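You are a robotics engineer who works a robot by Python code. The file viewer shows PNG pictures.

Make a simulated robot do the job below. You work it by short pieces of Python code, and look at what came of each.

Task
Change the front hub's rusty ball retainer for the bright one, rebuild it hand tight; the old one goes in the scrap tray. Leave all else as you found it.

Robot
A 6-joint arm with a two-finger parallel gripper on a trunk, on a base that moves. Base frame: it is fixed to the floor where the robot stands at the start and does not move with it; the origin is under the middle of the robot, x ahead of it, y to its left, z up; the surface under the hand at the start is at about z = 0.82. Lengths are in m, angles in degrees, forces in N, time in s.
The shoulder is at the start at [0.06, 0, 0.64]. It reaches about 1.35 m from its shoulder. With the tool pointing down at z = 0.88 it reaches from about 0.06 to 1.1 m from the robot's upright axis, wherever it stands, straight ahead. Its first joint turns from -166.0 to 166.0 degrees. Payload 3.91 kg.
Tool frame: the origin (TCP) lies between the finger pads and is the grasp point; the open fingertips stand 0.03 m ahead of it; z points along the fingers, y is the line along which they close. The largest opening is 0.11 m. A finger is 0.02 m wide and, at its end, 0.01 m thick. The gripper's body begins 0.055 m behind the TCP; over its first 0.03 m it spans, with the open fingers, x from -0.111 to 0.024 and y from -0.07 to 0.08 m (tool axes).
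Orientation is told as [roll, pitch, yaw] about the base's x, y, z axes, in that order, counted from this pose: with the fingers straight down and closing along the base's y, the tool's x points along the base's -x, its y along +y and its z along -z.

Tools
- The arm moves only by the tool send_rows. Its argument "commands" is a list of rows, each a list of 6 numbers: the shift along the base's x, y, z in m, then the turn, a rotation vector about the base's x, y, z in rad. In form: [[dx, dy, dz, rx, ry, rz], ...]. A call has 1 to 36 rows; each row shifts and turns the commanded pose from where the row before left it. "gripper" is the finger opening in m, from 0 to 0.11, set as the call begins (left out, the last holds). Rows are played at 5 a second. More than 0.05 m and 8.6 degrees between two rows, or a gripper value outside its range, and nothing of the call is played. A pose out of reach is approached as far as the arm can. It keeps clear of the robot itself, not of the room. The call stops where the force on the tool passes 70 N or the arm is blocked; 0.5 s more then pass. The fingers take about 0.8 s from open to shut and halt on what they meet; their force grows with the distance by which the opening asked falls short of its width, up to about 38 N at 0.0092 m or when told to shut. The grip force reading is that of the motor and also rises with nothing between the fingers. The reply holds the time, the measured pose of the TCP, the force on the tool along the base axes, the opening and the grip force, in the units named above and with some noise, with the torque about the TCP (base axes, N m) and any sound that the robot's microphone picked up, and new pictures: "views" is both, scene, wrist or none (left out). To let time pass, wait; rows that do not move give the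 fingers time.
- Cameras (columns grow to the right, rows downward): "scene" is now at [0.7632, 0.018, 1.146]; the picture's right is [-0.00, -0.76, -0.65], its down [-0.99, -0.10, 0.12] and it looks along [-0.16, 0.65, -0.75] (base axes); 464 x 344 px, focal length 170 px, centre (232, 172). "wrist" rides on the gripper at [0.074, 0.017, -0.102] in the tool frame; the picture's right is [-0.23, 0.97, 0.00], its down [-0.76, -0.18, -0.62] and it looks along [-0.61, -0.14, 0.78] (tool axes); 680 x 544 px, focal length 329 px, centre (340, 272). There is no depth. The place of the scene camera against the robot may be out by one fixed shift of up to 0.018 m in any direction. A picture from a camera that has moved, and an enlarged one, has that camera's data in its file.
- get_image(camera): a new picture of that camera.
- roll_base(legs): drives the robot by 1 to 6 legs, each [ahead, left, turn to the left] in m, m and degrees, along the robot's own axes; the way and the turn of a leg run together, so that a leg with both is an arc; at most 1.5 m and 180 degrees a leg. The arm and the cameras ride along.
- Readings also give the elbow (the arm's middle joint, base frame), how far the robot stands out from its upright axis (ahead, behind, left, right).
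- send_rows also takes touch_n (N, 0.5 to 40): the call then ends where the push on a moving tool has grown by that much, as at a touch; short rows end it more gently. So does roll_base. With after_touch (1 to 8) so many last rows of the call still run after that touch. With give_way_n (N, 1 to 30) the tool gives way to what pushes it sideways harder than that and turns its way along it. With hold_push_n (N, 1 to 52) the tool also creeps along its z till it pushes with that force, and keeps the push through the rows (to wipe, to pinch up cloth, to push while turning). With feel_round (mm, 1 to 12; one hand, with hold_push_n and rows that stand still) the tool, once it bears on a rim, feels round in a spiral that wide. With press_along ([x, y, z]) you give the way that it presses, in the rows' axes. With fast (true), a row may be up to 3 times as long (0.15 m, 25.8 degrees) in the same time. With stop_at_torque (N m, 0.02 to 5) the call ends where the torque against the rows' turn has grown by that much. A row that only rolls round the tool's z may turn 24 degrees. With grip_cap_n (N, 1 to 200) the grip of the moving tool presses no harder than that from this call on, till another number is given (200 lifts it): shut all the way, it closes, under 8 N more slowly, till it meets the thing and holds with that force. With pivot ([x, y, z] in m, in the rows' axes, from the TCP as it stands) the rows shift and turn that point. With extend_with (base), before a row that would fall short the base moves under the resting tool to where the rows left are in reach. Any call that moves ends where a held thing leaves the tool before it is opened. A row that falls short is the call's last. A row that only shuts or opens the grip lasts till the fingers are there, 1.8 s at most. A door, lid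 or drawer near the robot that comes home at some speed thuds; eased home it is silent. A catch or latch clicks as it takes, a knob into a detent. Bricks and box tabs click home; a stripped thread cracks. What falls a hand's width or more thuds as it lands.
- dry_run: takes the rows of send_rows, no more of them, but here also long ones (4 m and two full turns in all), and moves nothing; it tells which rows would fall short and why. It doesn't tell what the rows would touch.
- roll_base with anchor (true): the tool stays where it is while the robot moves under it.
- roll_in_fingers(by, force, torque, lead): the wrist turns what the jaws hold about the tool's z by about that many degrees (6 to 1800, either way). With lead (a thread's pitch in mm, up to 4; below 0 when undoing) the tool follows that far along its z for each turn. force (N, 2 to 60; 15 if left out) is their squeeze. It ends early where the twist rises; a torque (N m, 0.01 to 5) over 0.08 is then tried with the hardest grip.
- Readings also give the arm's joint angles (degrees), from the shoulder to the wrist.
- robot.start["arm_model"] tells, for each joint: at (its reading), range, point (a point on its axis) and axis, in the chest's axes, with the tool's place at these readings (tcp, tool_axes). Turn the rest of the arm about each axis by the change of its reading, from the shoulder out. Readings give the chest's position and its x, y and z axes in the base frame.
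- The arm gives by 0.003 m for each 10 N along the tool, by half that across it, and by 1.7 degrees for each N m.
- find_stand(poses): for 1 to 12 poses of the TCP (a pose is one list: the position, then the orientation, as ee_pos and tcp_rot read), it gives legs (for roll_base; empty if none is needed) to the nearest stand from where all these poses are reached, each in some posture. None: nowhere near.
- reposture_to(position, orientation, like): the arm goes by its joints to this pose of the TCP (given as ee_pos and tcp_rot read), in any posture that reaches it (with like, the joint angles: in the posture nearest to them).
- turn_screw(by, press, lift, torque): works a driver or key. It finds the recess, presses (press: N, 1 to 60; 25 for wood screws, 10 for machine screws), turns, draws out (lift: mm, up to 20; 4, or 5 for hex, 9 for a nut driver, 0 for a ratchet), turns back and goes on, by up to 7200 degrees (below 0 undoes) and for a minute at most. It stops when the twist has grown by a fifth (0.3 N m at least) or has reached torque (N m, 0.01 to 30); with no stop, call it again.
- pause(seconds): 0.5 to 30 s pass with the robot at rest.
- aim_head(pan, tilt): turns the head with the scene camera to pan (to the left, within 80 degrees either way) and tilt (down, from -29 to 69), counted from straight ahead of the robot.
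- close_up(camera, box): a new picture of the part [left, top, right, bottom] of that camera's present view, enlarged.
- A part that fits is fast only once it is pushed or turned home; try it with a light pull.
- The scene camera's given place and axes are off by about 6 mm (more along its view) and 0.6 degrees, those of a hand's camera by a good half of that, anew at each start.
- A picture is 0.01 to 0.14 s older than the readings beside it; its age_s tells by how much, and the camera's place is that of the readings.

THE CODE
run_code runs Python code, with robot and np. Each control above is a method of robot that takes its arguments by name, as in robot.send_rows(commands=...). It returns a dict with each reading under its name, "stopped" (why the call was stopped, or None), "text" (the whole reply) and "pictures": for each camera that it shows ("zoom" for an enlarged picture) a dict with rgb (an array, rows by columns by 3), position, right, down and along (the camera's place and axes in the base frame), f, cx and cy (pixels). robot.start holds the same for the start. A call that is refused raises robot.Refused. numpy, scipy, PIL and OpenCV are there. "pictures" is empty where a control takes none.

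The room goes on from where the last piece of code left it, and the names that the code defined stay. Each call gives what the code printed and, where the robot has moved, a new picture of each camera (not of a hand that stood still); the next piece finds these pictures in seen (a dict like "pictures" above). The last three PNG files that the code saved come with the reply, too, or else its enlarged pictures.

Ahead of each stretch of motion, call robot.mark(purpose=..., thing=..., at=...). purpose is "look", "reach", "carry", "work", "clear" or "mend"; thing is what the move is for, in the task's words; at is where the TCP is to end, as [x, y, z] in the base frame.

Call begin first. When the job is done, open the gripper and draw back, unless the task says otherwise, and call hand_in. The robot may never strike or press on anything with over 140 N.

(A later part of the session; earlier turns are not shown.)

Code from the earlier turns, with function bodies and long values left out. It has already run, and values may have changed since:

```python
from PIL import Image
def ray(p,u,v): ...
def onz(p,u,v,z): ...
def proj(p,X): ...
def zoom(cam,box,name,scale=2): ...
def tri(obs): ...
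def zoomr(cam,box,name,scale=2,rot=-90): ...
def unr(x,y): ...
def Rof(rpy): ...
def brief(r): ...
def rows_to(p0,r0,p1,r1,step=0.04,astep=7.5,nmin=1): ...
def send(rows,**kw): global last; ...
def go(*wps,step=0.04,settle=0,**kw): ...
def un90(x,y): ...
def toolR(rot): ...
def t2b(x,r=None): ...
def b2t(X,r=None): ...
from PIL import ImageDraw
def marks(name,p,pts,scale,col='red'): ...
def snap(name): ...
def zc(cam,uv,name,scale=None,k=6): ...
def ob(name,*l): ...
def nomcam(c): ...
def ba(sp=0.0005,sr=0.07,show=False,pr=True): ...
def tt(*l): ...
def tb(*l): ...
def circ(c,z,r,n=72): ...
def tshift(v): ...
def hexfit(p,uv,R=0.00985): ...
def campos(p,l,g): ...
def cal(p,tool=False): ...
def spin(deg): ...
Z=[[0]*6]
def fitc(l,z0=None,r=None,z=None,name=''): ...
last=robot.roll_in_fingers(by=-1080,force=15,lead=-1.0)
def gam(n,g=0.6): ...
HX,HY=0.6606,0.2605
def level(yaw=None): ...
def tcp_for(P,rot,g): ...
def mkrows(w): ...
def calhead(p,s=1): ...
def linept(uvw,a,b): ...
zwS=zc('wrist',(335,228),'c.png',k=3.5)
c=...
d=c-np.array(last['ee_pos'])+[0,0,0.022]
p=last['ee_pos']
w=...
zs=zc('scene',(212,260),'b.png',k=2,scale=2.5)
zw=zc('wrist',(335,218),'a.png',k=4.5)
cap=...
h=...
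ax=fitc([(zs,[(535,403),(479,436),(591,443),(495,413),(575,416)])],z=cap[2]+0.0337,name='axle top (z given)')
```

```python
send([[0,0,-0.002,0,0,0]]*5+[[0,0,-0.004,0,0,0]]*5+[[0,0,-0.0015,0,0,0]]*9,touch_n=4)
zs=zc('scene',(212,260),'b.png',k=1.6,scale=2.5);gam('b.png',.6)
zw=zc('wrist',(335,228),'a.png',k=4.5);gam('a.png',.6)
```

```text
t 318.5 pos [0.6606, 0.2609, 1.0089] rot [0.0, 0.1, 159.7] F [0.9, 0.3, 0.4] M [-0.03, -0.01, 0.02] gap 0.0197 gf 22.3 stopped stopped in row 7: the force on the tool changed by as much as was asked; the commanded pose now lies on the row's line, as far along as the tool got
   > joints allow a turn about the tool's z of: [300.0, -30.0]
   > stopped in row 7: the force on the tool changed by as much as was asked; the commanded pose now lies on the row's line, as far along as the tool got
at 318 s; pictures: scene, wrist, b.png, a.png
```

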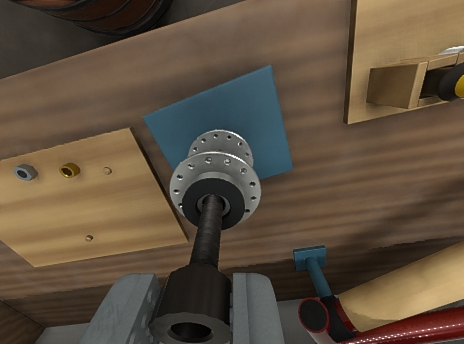

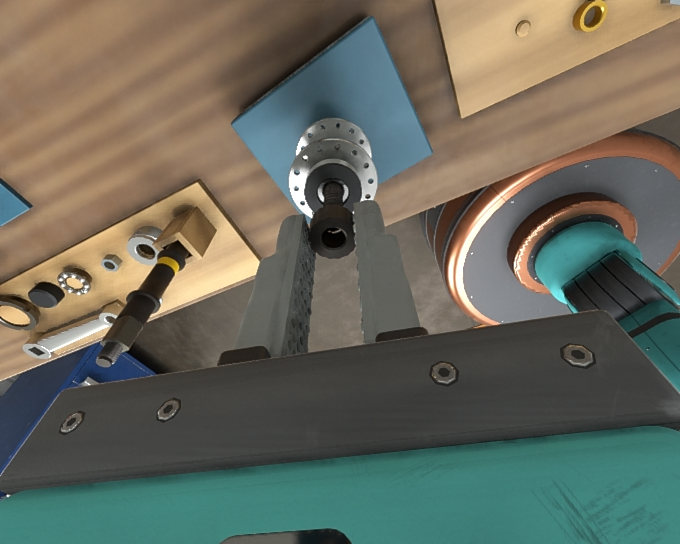

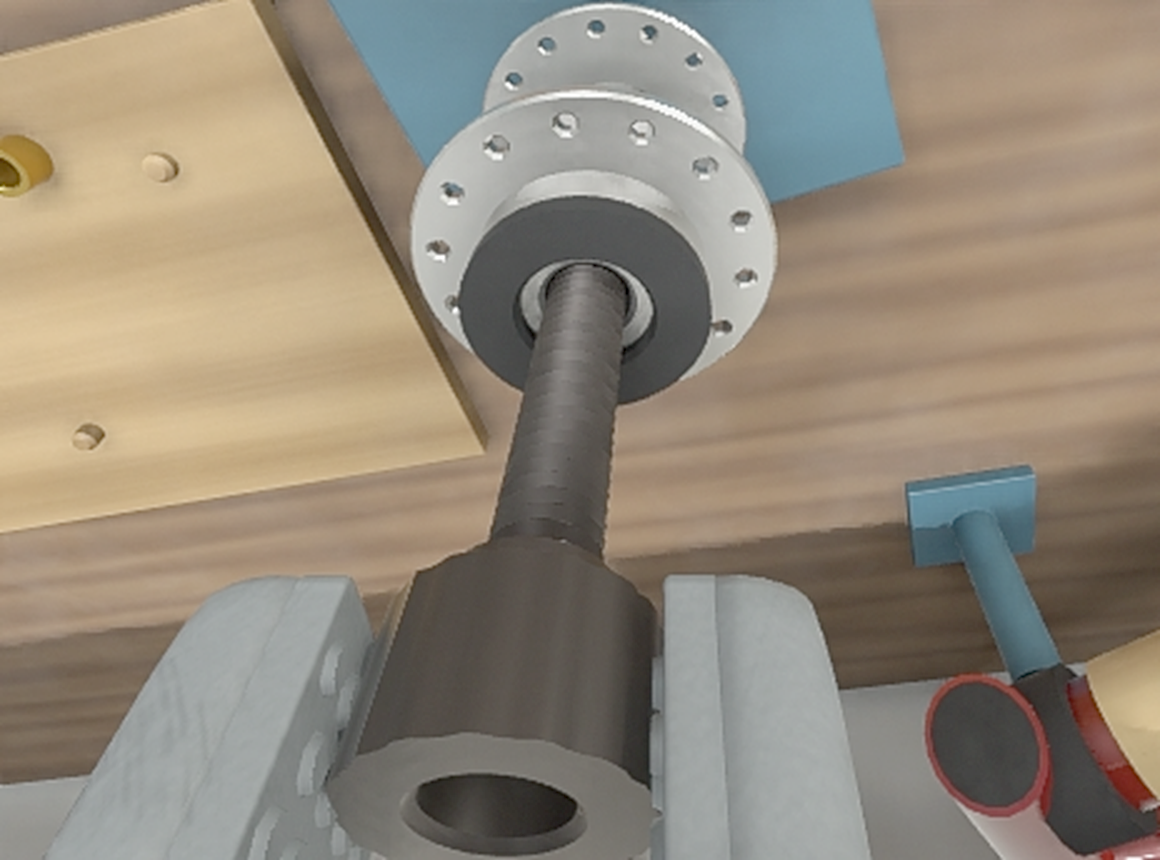

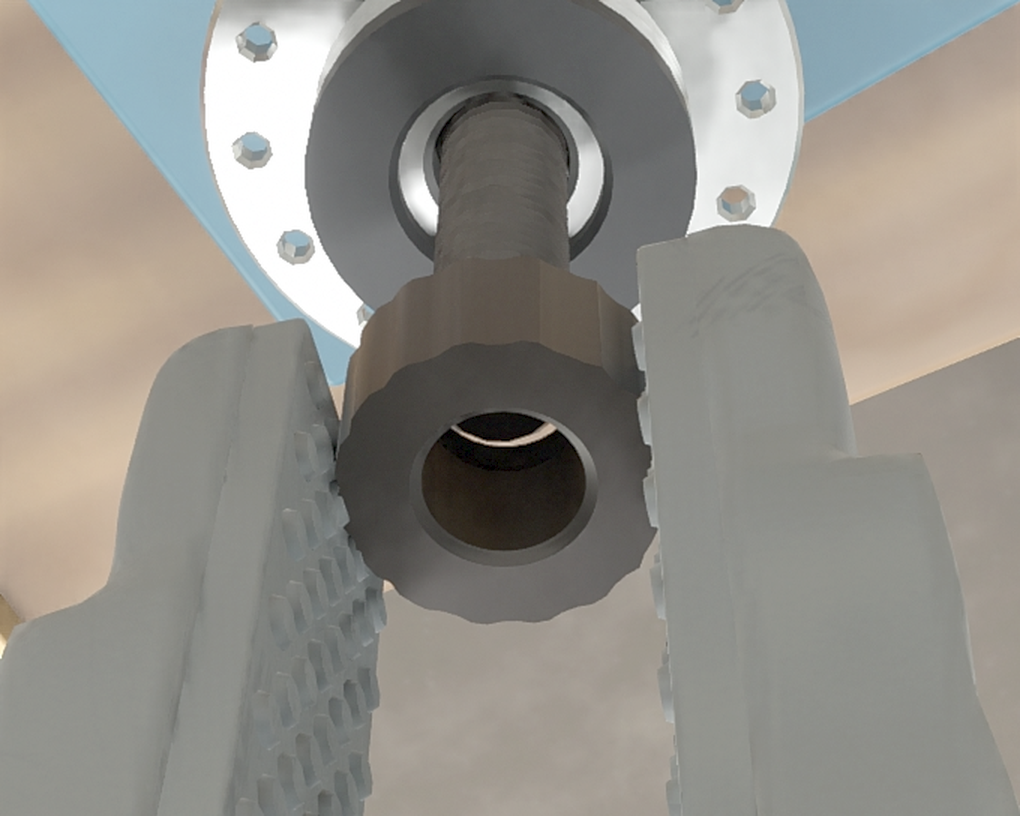

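```python
cap=fitc([(zw,[(305,170),(696,170),(360,300),(640,300),(362,38),(640,38)]),(zs,[(586,208),(460,300),(712,308),(497,372),(675,381)])],z0=0.942,name='cap')
h=fitc([(zw,[(504,406),(410,486),(598,486),(504,566),(437,429),(571,429),(437,543),(571,543)]),(zs,[(490,770),(400,808),(587,820),(500,856)])],z0=0.988,name='cone hole')
# axle's middle planes from its outlines
def midplane(p,a,b):
    q=cal(p,True);o,d1=ray(q,*a);_,d2=ray(q,*b);n=np.cross(d1,d2);return o,n/np.linalg.norm(n)
za_=zc('wrist',(334,200),'a.png',k=6);gam('a.png',.5)
zb_=zc('scene',(203,250),'b.png',k=4.5,scale=2.2);gam('b.png',.5)
for nm,p_ in(('a.png',za_),('b.png',zb_)):
    im=Image.open(nm);dr=ImageDraw.Draw(im)
    for z_ in (0.96,0.974):
        for u,v_ in proj(cal(p_),circ(h,z_,0.00475,40)): dr.ellipse([u-1,v_-1,u+1,v_+1],fill='lime')
    im.save(nm)
```

```text
cap base [0.6601 0.2621 0.9412] r 0.0155 rel [-0.0005  0.0012 -0.0677] tool [-0.001  -0.001   0.0677] err 0.0003
cone hole base [0.6606 0.2608 0.9881] r 0.0059 rel [ 0.     -0.0001 -0.0208] tool [0.     0.0001 0.0208] err 0.0002
at 318 s; pictures: a.png, b.png
```

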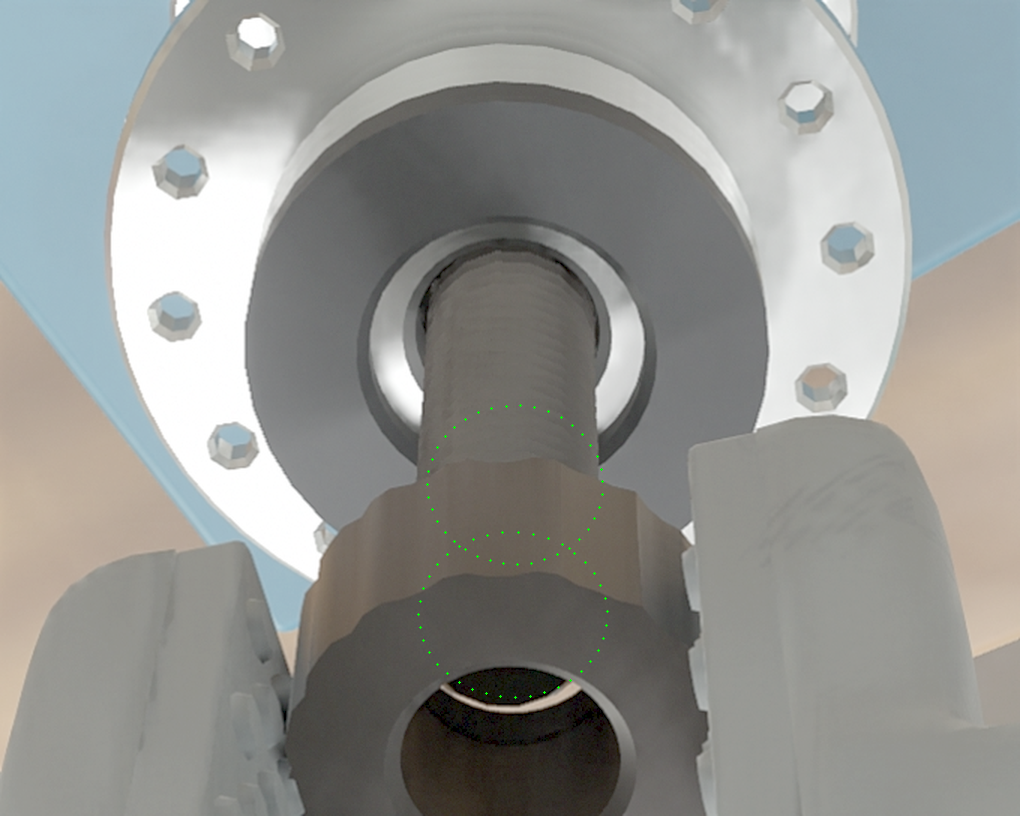

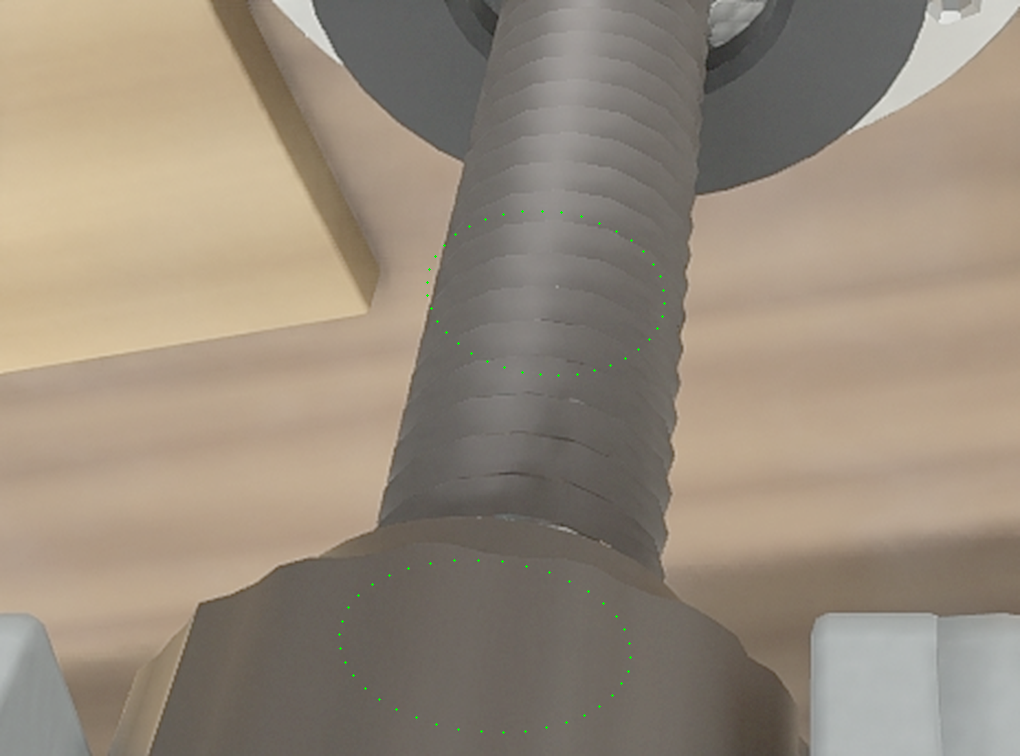

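```python
send([list(tshift([-0.0001,-0.0006,0.0]))+[0,0,0]]+[[0,0,-0.001,0,0,0]]*3+[[0,0,-0.004,0,0,0]]*5+[[0,0,-0.0015,0,0,0]]*8,touch_n=5)
zs=zc('scene',(212,260),'b.png',k=1.6,scale=2.5);gam('b.png',.6)
zw=zc('wrist',(335,228),'a.png',k=4.5);gam('a.png',.6)
```

```text
t 322.1 pos [0.6596, 0.2597, 0.9792] rot [0.0, 0.1, 159.7] F [1.2, -0.3, -1.4] M [-0.01, -0.01, 0.0] gap 0.0197 gf 21.7 stopped stopped in row 16: the force on the tool changed by as much as was asked; the commanded pose now lies on the row's line, as far along as the tool got
   > joints allow a turn about the tool's z of: [300.0, -30.0]
   > stopped in row 16: the force on the tool changed by as much as was asked; the commanded pose now lies on the row's line, as far along as the tool got
at 322 s; pictures: scene, wrist, b.png, a.png
```

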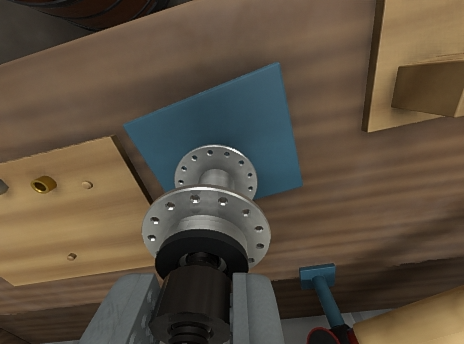

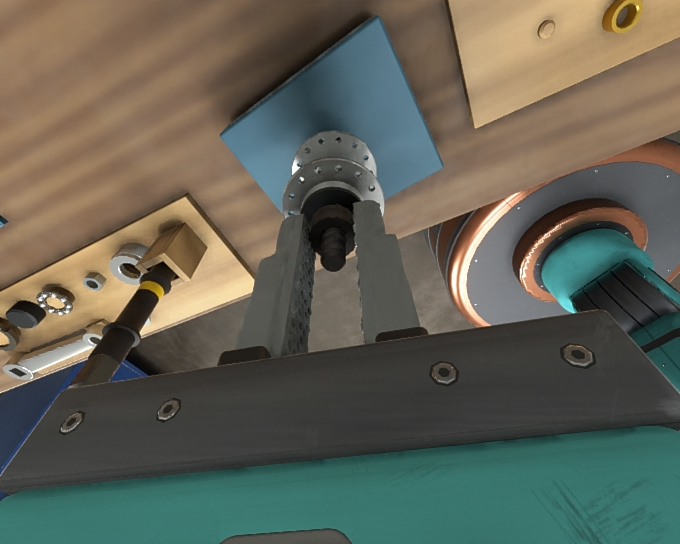

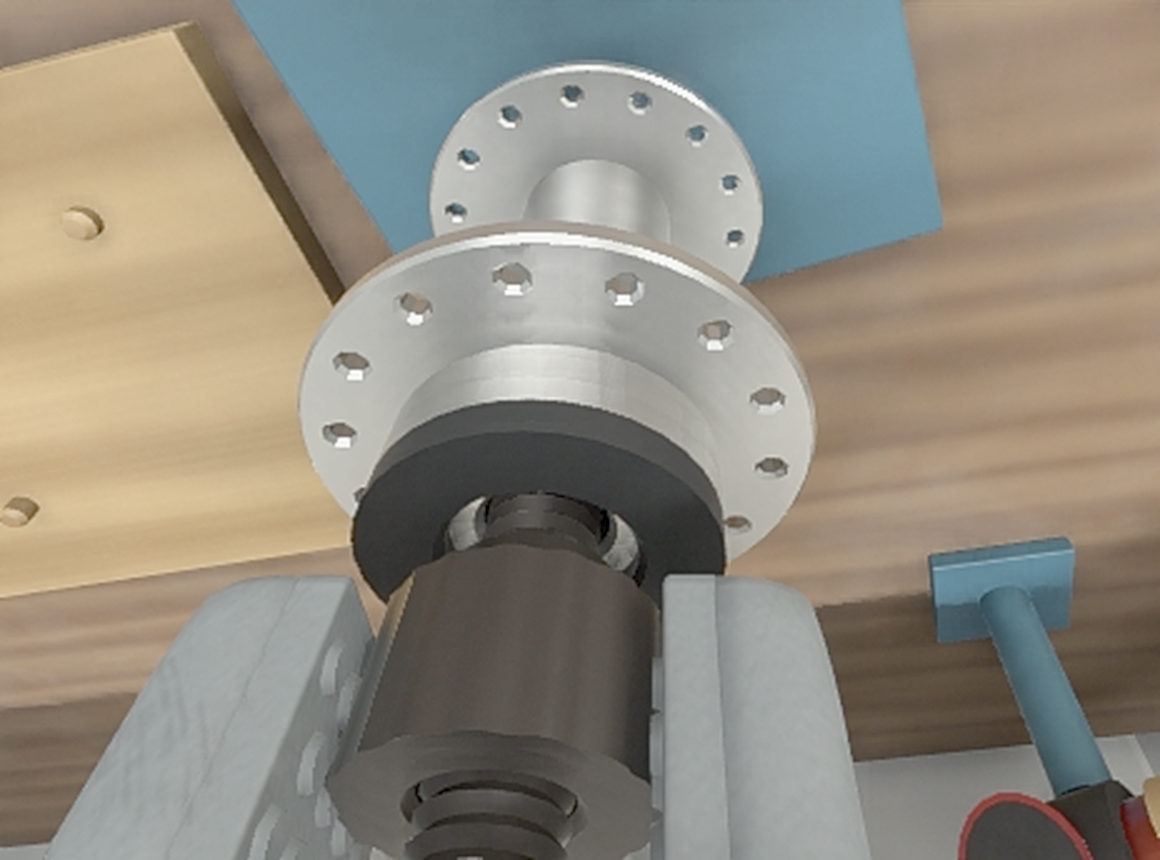

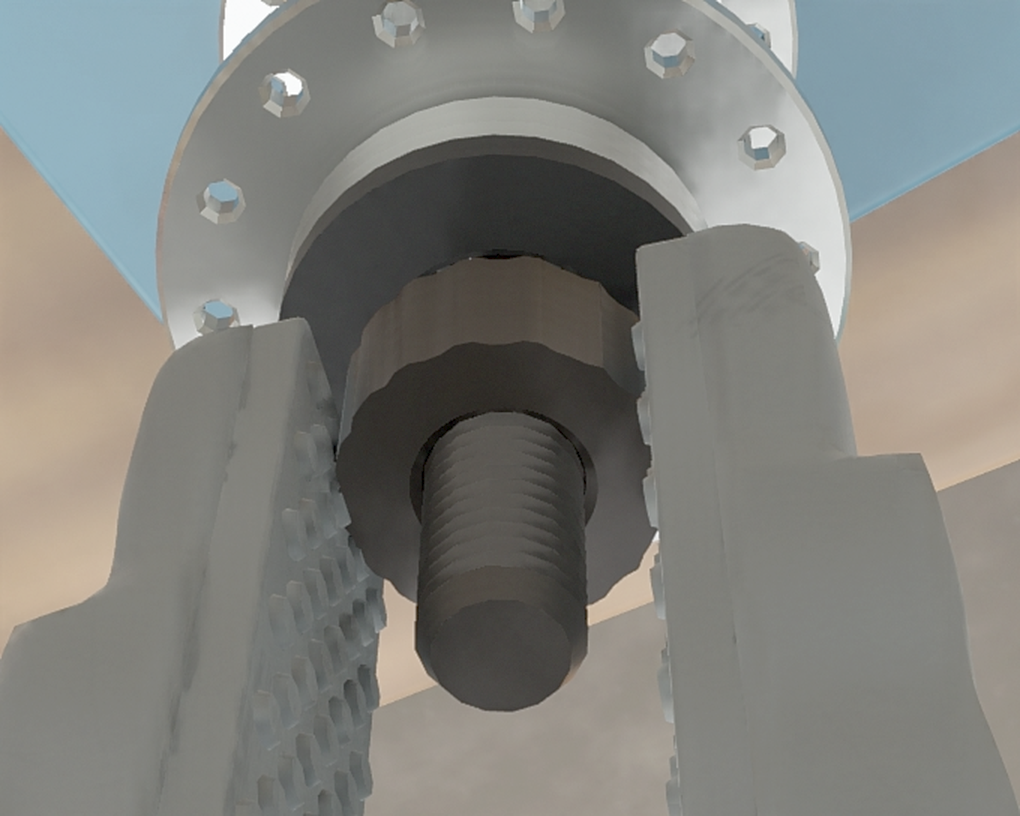

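```python
robot.mark(purpose='work',thing='front hub cone',at=[HX,HY,0.974])
last=robot.roll_in_fingers(by=1260,force=15,lead=1.0);brief(last)
zs=zc('scene',(232,260),'b.png',k=1.5,scale=2.5);gam('b.png',.6)
zw=zc('wrist',(335,228),'a.png',k=4.5);gam('a.png',.6)
```

```text
t 371.0 pos [0.6618, 0.2614, 0.976] rot [0.1, -0.4, -21.0] F [0.9, 0.4, -0.3] M [-0.03, 0.0, 0.04] gap 0.0319 gf 0.1 stopped None
   > mean force: [0.59, -0.36, -0.4]
   > fingers rolled: 1260.0
   > strokes: 8
at 371 s; pictures: scene, wrist, b.png, a.png
```

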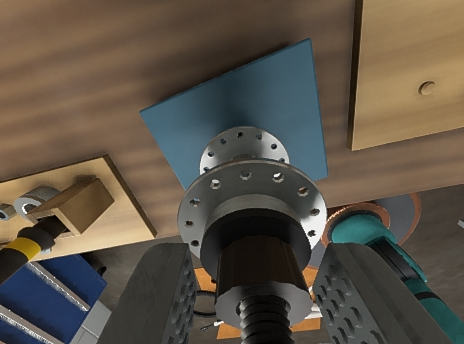

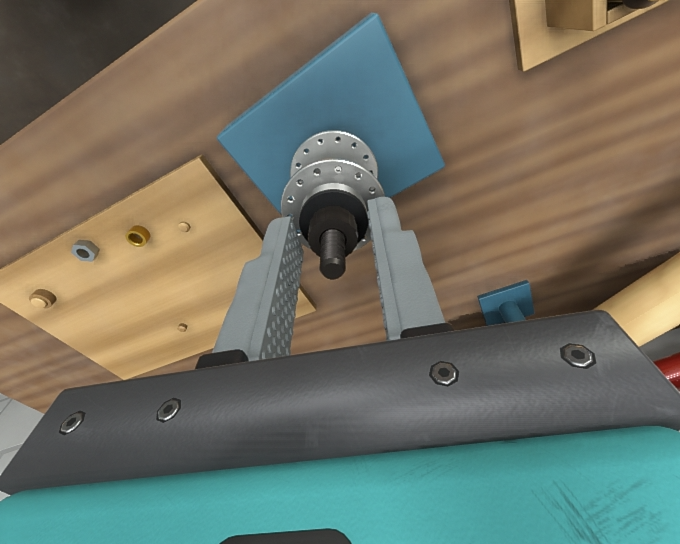

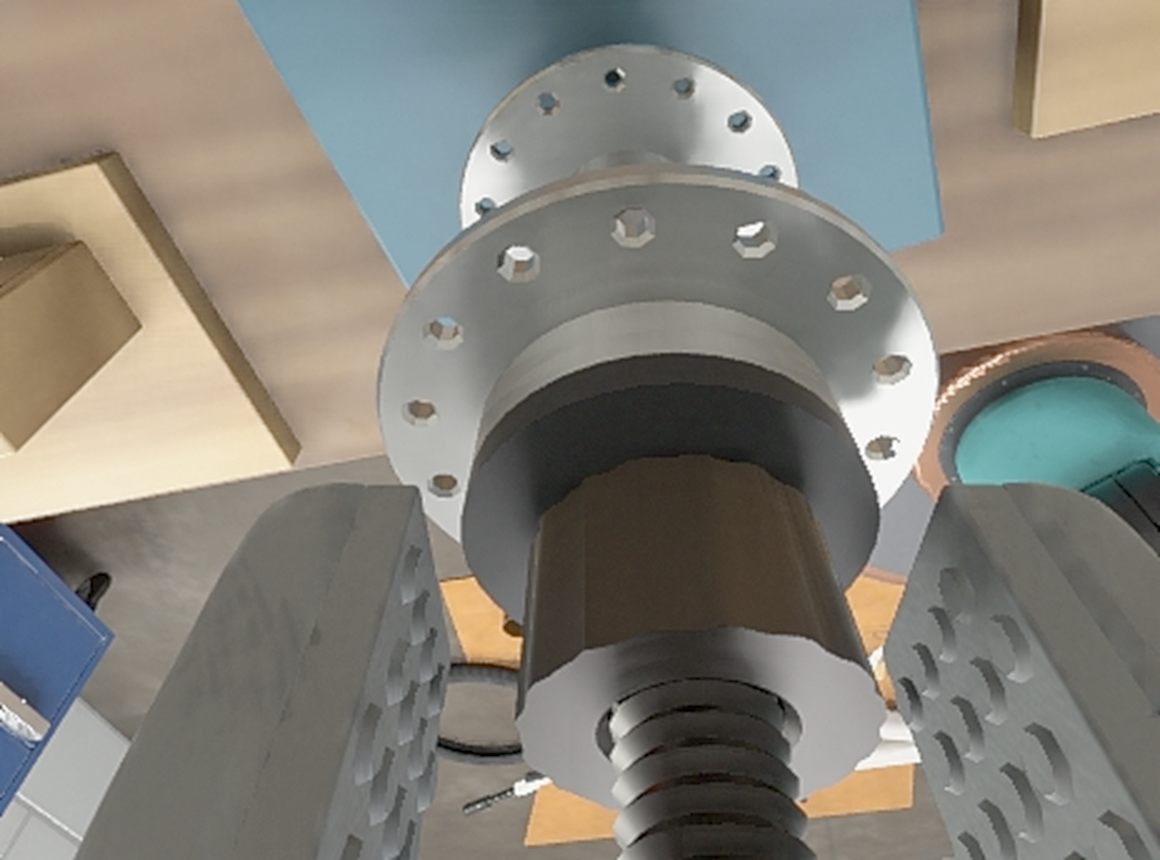

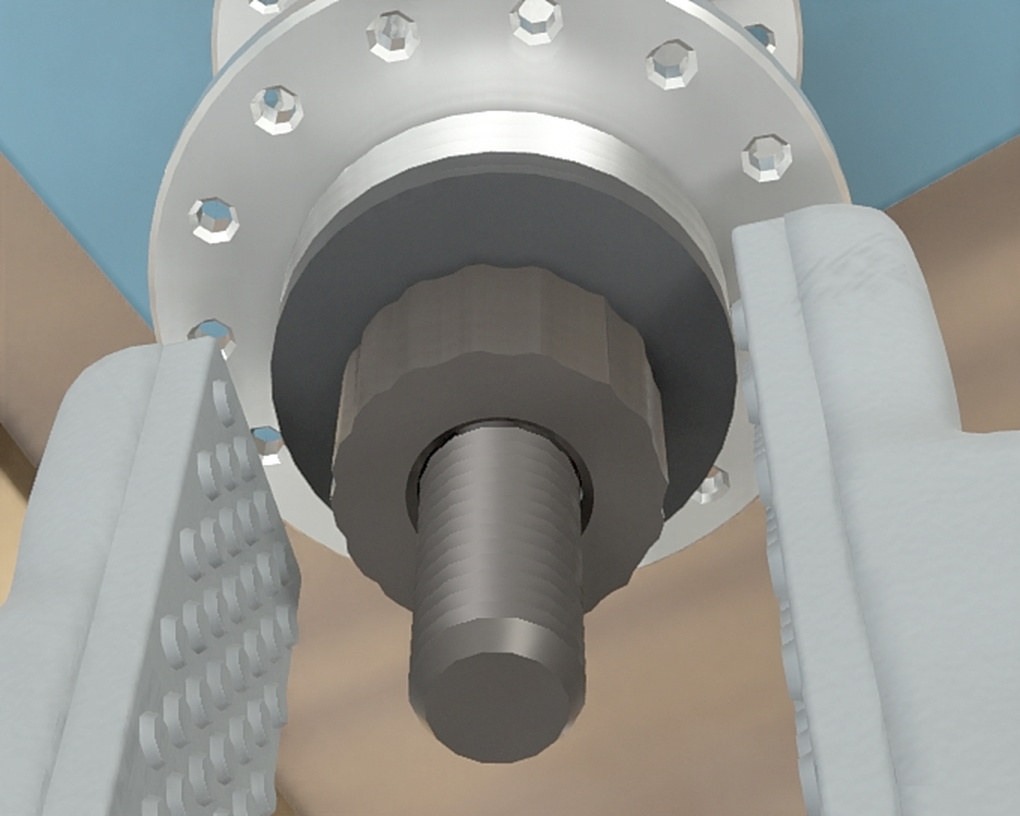

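```python
cap=fitc([(zw,[(503,172),(271,375),(736,378),(315,485),(695,488),(345,226),(660,226)]),(zs,[(670,385),(462,535),(880,520),(495,605),(857,580)])],z0=0.942,name='cap')
c2=fitc([(zw,[(500,352),(332,495),(667,497),(385,598),(620,593),(372,398),(628,396)]),(zs,[(695,628),(517,717),(886,712),(552,776),(855,768)])],z0=0.955,name='cone top')
print('left',(c2[2]-cap[2]-0.0107)*1e3)
d=c2-np.array(last['ee_pos'])+[0,0,0.0215];print(d);assert np.abs(d).max()<0.003
send([list(d)+level()]+spin(180)+Z*2,pivot=[0,0,-0.026])
last=robot.roll_in_fingers(by=1080,force=15,torque=0.35,lead=1.0);brief(last)
zs=zc('scene',(232,260),'b.png',k=1.5,scale=2.5);gam('b.png',.6)
zw=zc('wrist',(335,228),'a.png',k=4.5);gam('a.png',.6)
```

```text
cap base [0.6618 0.2615 0.9431] r 0.0154 rel [ 0.      0.0001 -0.0329] tool [0.0002 0.     0.0329] err 0.0002
cone top base [0.6623 0.2608 0.9554] r 0.0105 rel [ 0.0005 -0.0006 -0.0206] tool [-0.0005 -0.0004  0.0206] err 0.0004
left 1.6070595864450687
[ 0.00051798 -0.00056802  0.0008612 ]
t 373.6 pos [0.6607, 0.2598, 0.9758] rot [0.0, 0.2, 158.9] F [-0.7, 0.3, -0.2] M [0.04, -0.01, -0.01] gap 0.0319 gf 0.0 stopped None
   > mean force: [0.02, -0.28, 0.08]
   > joints allow a turn about the tool's z of: [300.0, -30.0]
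t 405.1 pos [0.6604, 0.2613, 0.9751] rot [-0.4, 0.1, -43.7] F [-0.5, 0.0, -0.7] M [0.02, -0.01, 0.0] gap 0.0317 gf 0.1 stopped the twist at the wrist rose to the torque asked for
   > mean force: [-0.62, -0.43, 0.33]
   > fingers rolled: 562.0
   > strokes: 6
   > stopped: the twist at the wrist rose to the torque asked for
at 405 s; pictures: scene, wrist, b.png, a.png
```

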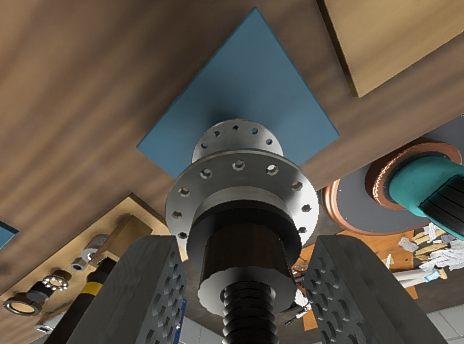

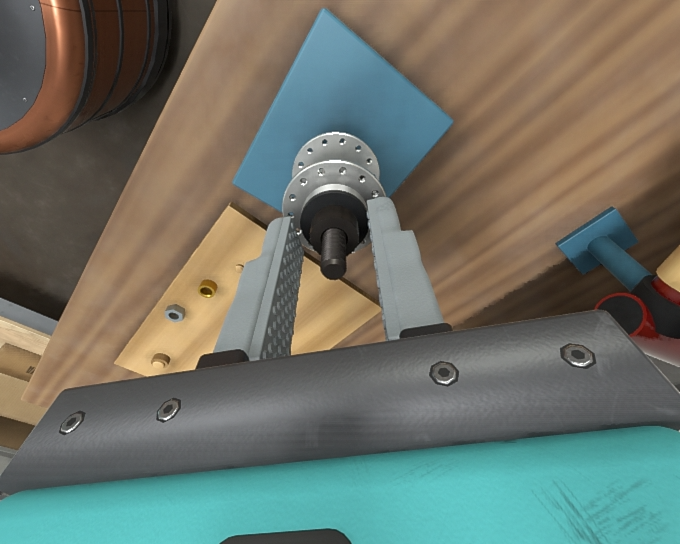

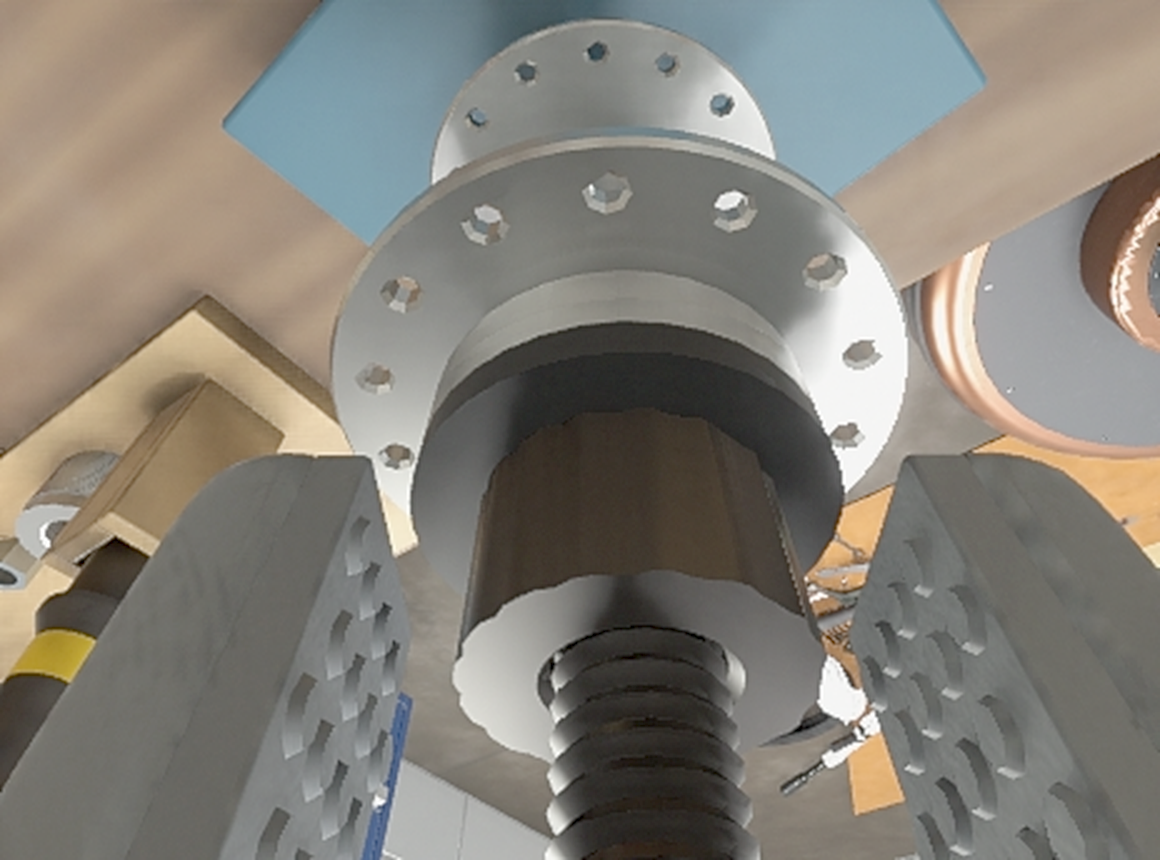

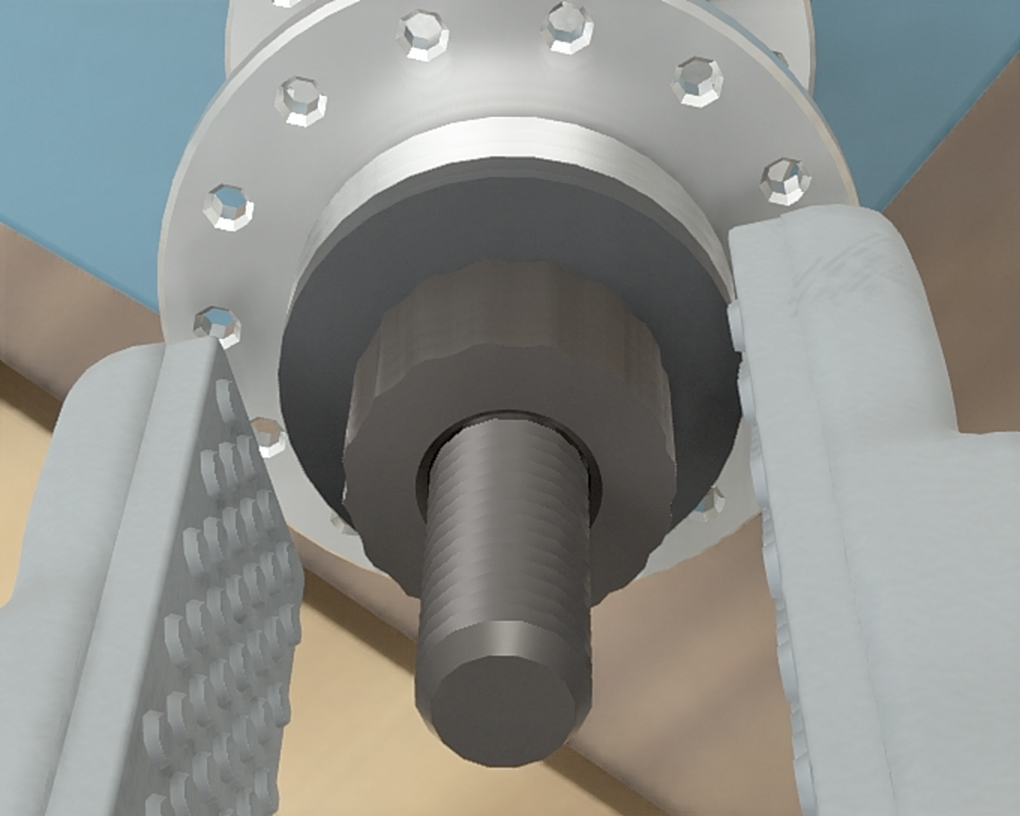

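```python
cap=fitc([(zw,[(511,176),(279,380),(743,382),(322,493),(705,493),(353,230),(670,232)]),(zs,[(630,352),(411,500),(845,495),(445,578),(818,570)])],z0=0.942,name='cap')
c2=fitc([(zw,[(507,344),(342,488),(677,487),(395,586),(633,580),(382,390),(632,386)]),(zs,[(637,571),(453,672),(826,678),(495,737),(792,730)])],z0=0.955,name='cone top')
print('left',(c2[2]-cap[2]-0.0107)*1e3)
assert abs(c2[2]-cap[2]-0.0107)<0.0007
robot.mark(purpose='reach',thing='front hub spacer',at=[0.6304,0.08,0.8605])
p=last['ee_pos']
w=[([p[0],p[1],1.025],last['tcp_rot'],0.018),([0.637,0.12,1.0],[0,0,-5],0.04),([0.6304,0.08,0.895],[0,0,20],0.035),([0.6304,0.08,0.8625],[0,0,20],0.011)]
send(mkrows(w)+Z*2)
zs=zc('scene',(250,260),'b.png',k=1.6,scale=2.5)
zw=zc('wrist',(335,228),'a.png',k=4.5)
```

```text
cap base [0.6605 0.2613 0.9425] r 0.0155 rel [ 0.0001  0.     -0.0326] tool [-0.0001  0.0003  0.0326] err 0.0004
cone top base [0.6609 0.2609 0.9535] r 0.0105 rel [ 0.0005 -0.0004 -0.0216] tool [-0.0007  0.0002  0.0216] err 0.0002
left 0.24234426640305956
t 410.5 pos [0.6291, 0.0805, 0.8622] rot [0.0, 0.1, 19.6] F [-0.3, -0.4, 0.5] M [0.01, 0.03, -0.01] gap 0.0317 gf 0.2 stopped None
   > mean force: [-0.14, -0.09, -0.12]
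   > joints allow a turn about the tool's z of: [180.0, -160.0]
at 410 s; pictures: scene, wrist, b.png, a.png
```

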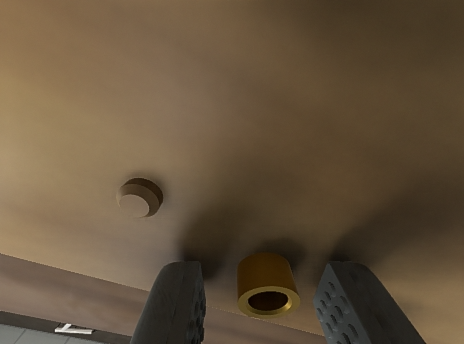

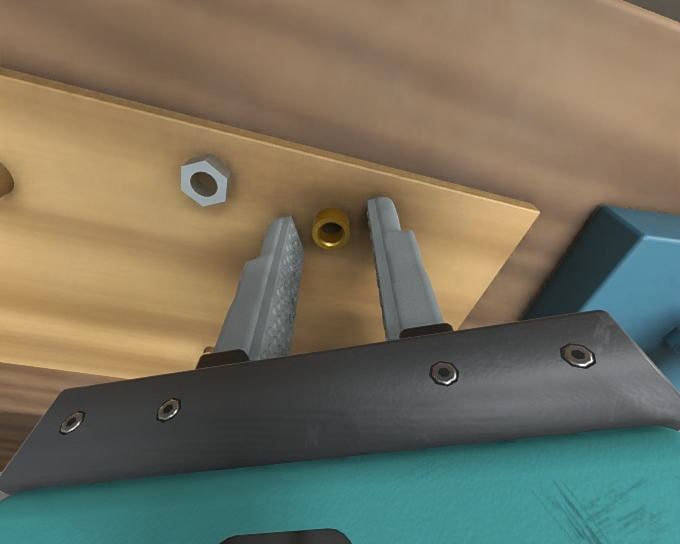

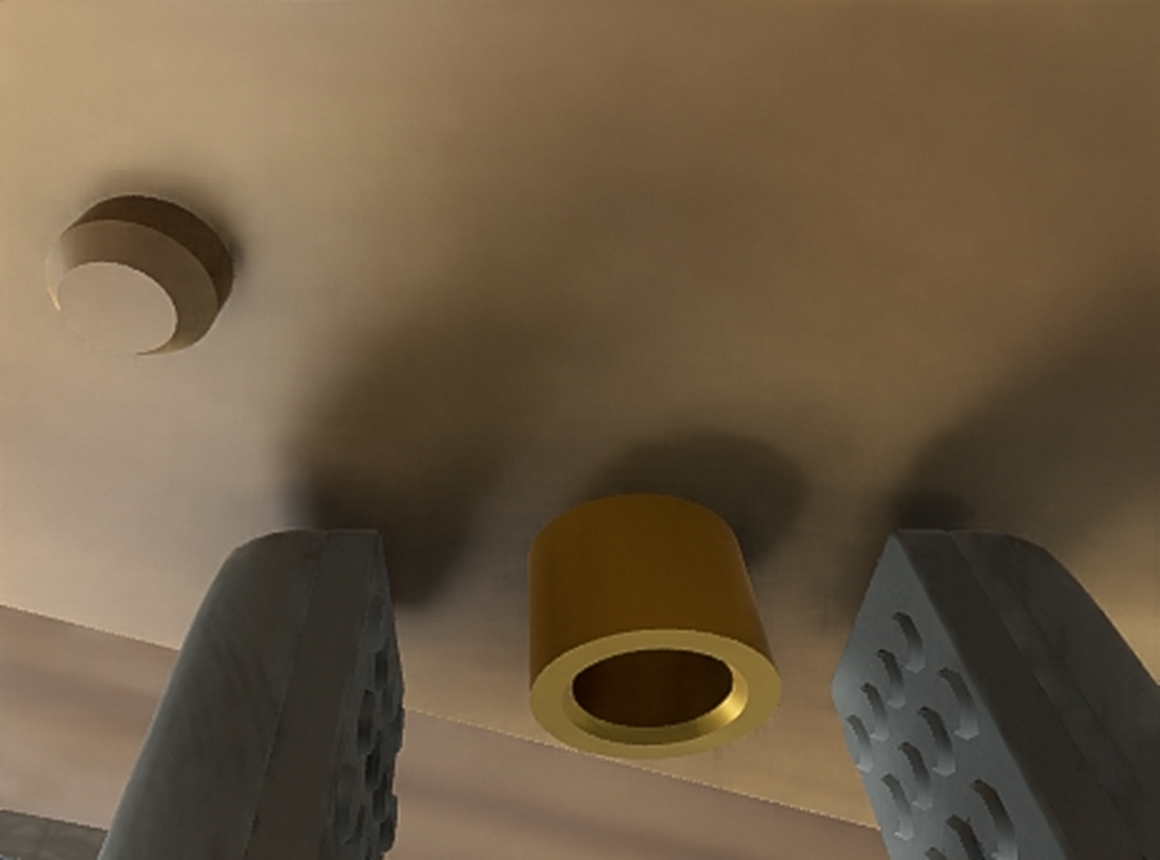

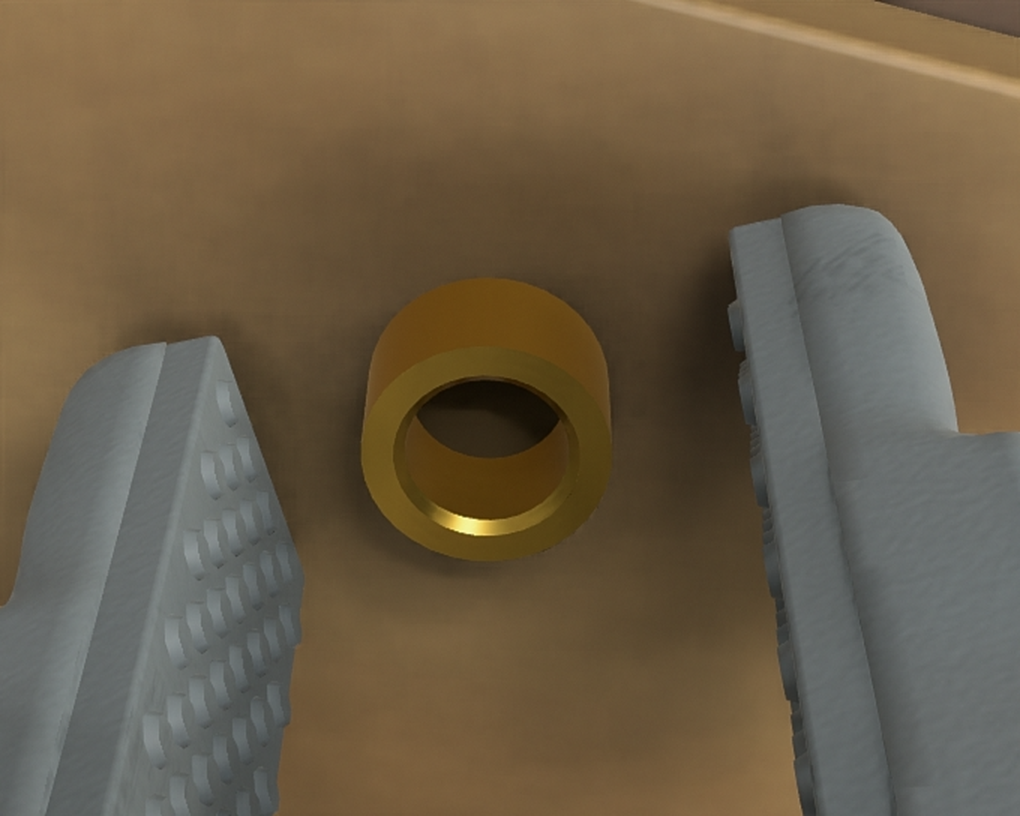

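```python
c=fitc([(zw,[(487,347),(361,452),(611,452),(486,562),(398,378),(575,378),(398,529),(575,529)]),(zs,[(655,629),(530,695),(781,688),(657,758)])],z0=0.8375,name='spacer')
d=c-np.array(last['ee_pos'])+[0,0,0.0228];print(d);assert np.abs(d).max()<0.004
send([list(d)+level()]+Z*6,gripper=0,grip_cap_n=18,pivot=[0,0,-0.026])
robot.mark(purpose='carry',thing='front hub spacer',at=[HX,HY,0.985])
p=last['ee_pos']
w=[([p[0],p[1],0.895],[0,0,20],0.015),([0.64,0.13,1.025],[0,0,35],0.038),([HX,HY,1.03],[0,0,65],0.035),([HX,HY,1.012],[0,0,65],0.007)]
send(mkrows(w)+Z*2)
zs=zc('scene',(245,270),'b.png',k=2.4,scale=2.5);gam('b.png',.6)
zw=zc('wrist',(335,212),'a.png',k=4.5);gam('a.png',.6)
```

```text
spacer base [0.6295 0.0794 0.8372] r 0.008 rel [ 0.0004 -0.0011 -0.025 ] tool [-0.0001 -0.0011  0.025 ] err 0.0001
[ 0.00042193 -0.00105343 -0.00220882]
t 412.0 pos [0.6302, 0.0807, 0.8599] rot [0.0, 0.0, 19.6] F [-0.1, -0.7, -0.3] M [0.03, 0.02, -0.01] gap 0.0149 gf 18.4 stopped None
   > mean force: [0.01, 0.14, 0.47]
   > joints allow a turn about the tool's z of: [180.0, -160.0]
t 416.3 pos [0.6617, 0.2592, 1.0118] rot [0.2, -0.1, 65.1] F [-0.2, -0.3, 0.6] M [-0.02, -0.01, 0.02] gap 0.0149 gf 18.1 stopped None
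   > mean force: [0.08, 0.07, -0.4]
   > joints allow a turn about the tool's z of: [210.0, -130.0]
at 416 s; pictures: scene, wrist, b.png, a.png
```

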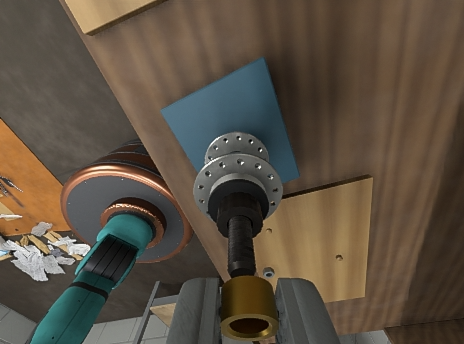

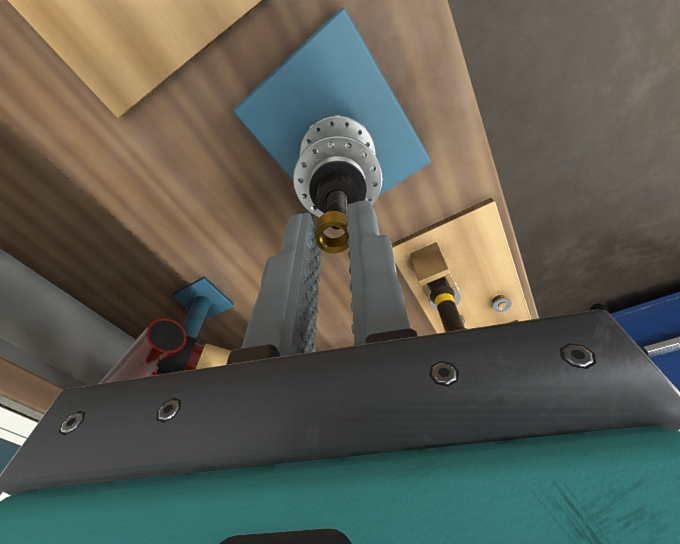

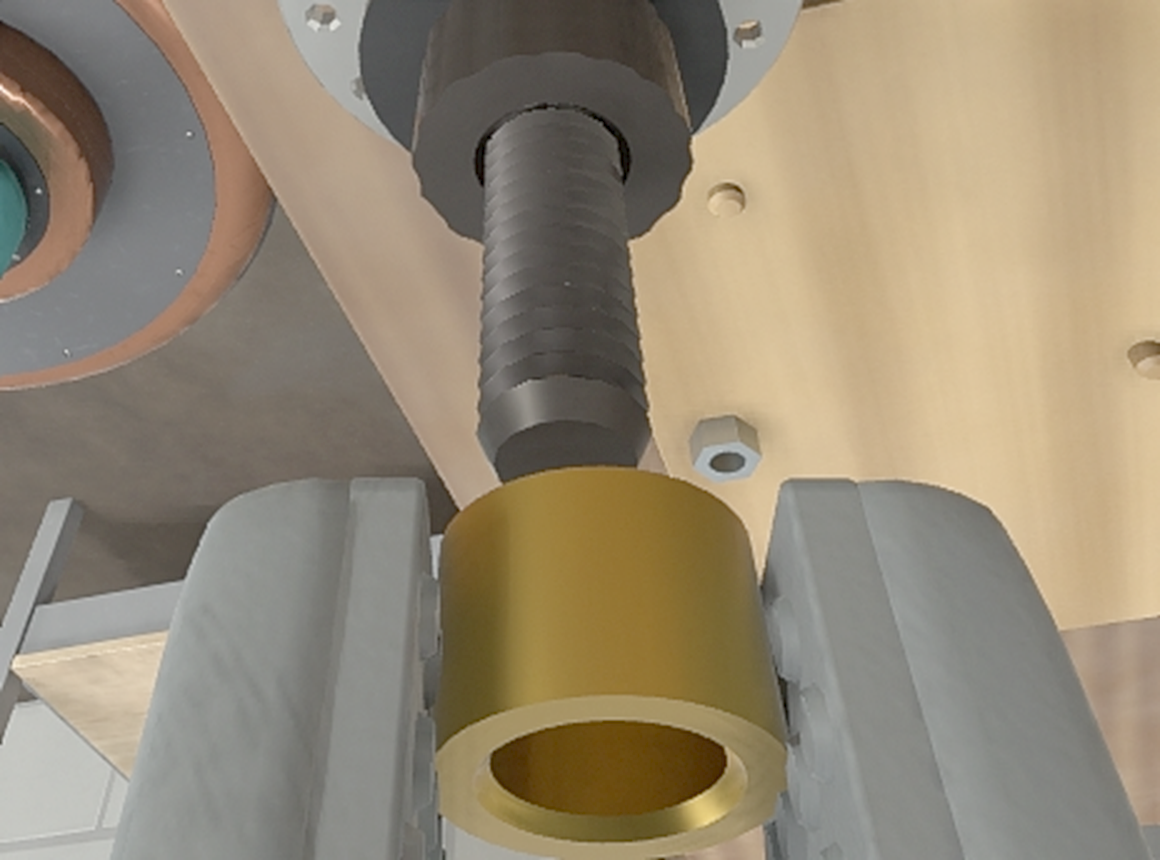

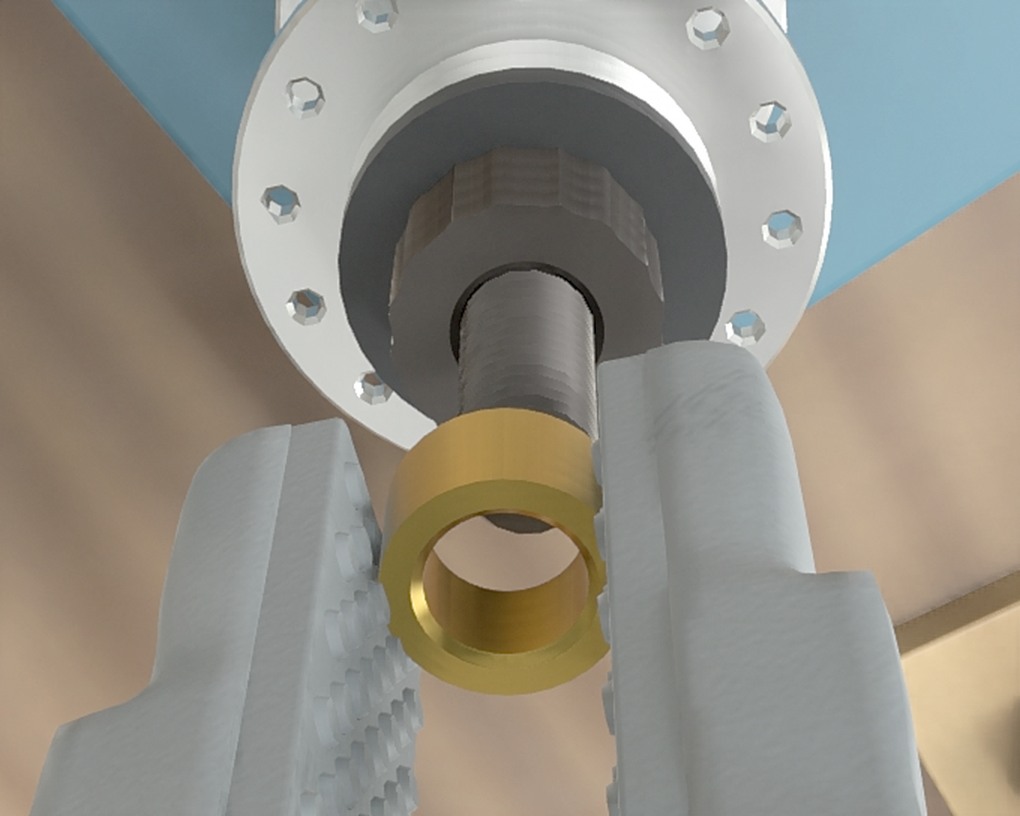

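```python
h=fitc([(zw,[(506,479),(379,585),(506,694),(416,510),(590,507),(416,662),(595,662)]),(zs,[(608,695),(435,778),(786,772),(500,845),(725,840)])],z0=0.989,name='spacer')
ax=fitc([(zw,[(524,533),(490,521),(548,529)]),(zs,[(565,420),(494,462),(639,459),(515,433),(617,432)])],z0=0.976,name='axle top')
c2=fitc([(zw,[(528,261),(450,331),(605,331),(473,281),(583,281)]),(zs,[(552,103),(475,160),(631,158)])],z0=0.953,name='cone hole')
d=ax-h;print(d.round(4),(c2-h).round(4));assert np.abs(d[:2]).max()<0.003
send([[d[0],d[1],-0.001,0,0,0]]+[[0,0,-0.0012,0,0,0]]*6+[[0,0,-0.004,0,0,0]]*4+[[0,0,-0.0012,0,0,0]]*6,touch_n=4)
zs=zc('scene',(245,270),'b.png',k=1.6,scale=2.5);gam('b.png',.7)
zw=zc('wrist',(335,228),'a.png',k=4.5);gam('a.png',.7)
```

```text
spacer base [0.6618 0.2597 0.9894] r 0.0079 rel [ 0.0001  0.0005 -0.0224] tool [-0.0005  0.      0.0224] err 0.0003
axle top base [0.6608 0.2606 0.9758] r 0.004 rel [-0.0009  0.0014 -0.036 ] tool [-0.0009  0.0013  0.036 ] err 0.0001
cone hole base [0.6607 0.2607 0.9534] r 0.0059 rel [-0.001   0.0015 -0.0584] tool [-0.0009  0.0013  0.0585] err 0.0001
[-0.001   0.0009 -0.0137] [-0.0011  0.001  -0.0361]
t 420.1 pos [0.6601, 0.2602, 0.9856] rot [0.2, 0.0, 65.1] F [-1.3, -0.4, 1.7] M [-0.05, 0.01, 0.0] gap 0.0149 gf 18.1 stopped stopped in row 16: the force on the tool changed by as much as was asked; the commanded pose now lies on the row's line, as far along as the tool got
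   > joints allow a turn about the tool's z of: [210.0, -130.0]
   > stopped in row 16: the force on the tool changed by as much as was asked; the commanded pose now lies on the row's line, as far along as the tool got
at 420 s; pictures: scene, wrist, b.png, a.png
```

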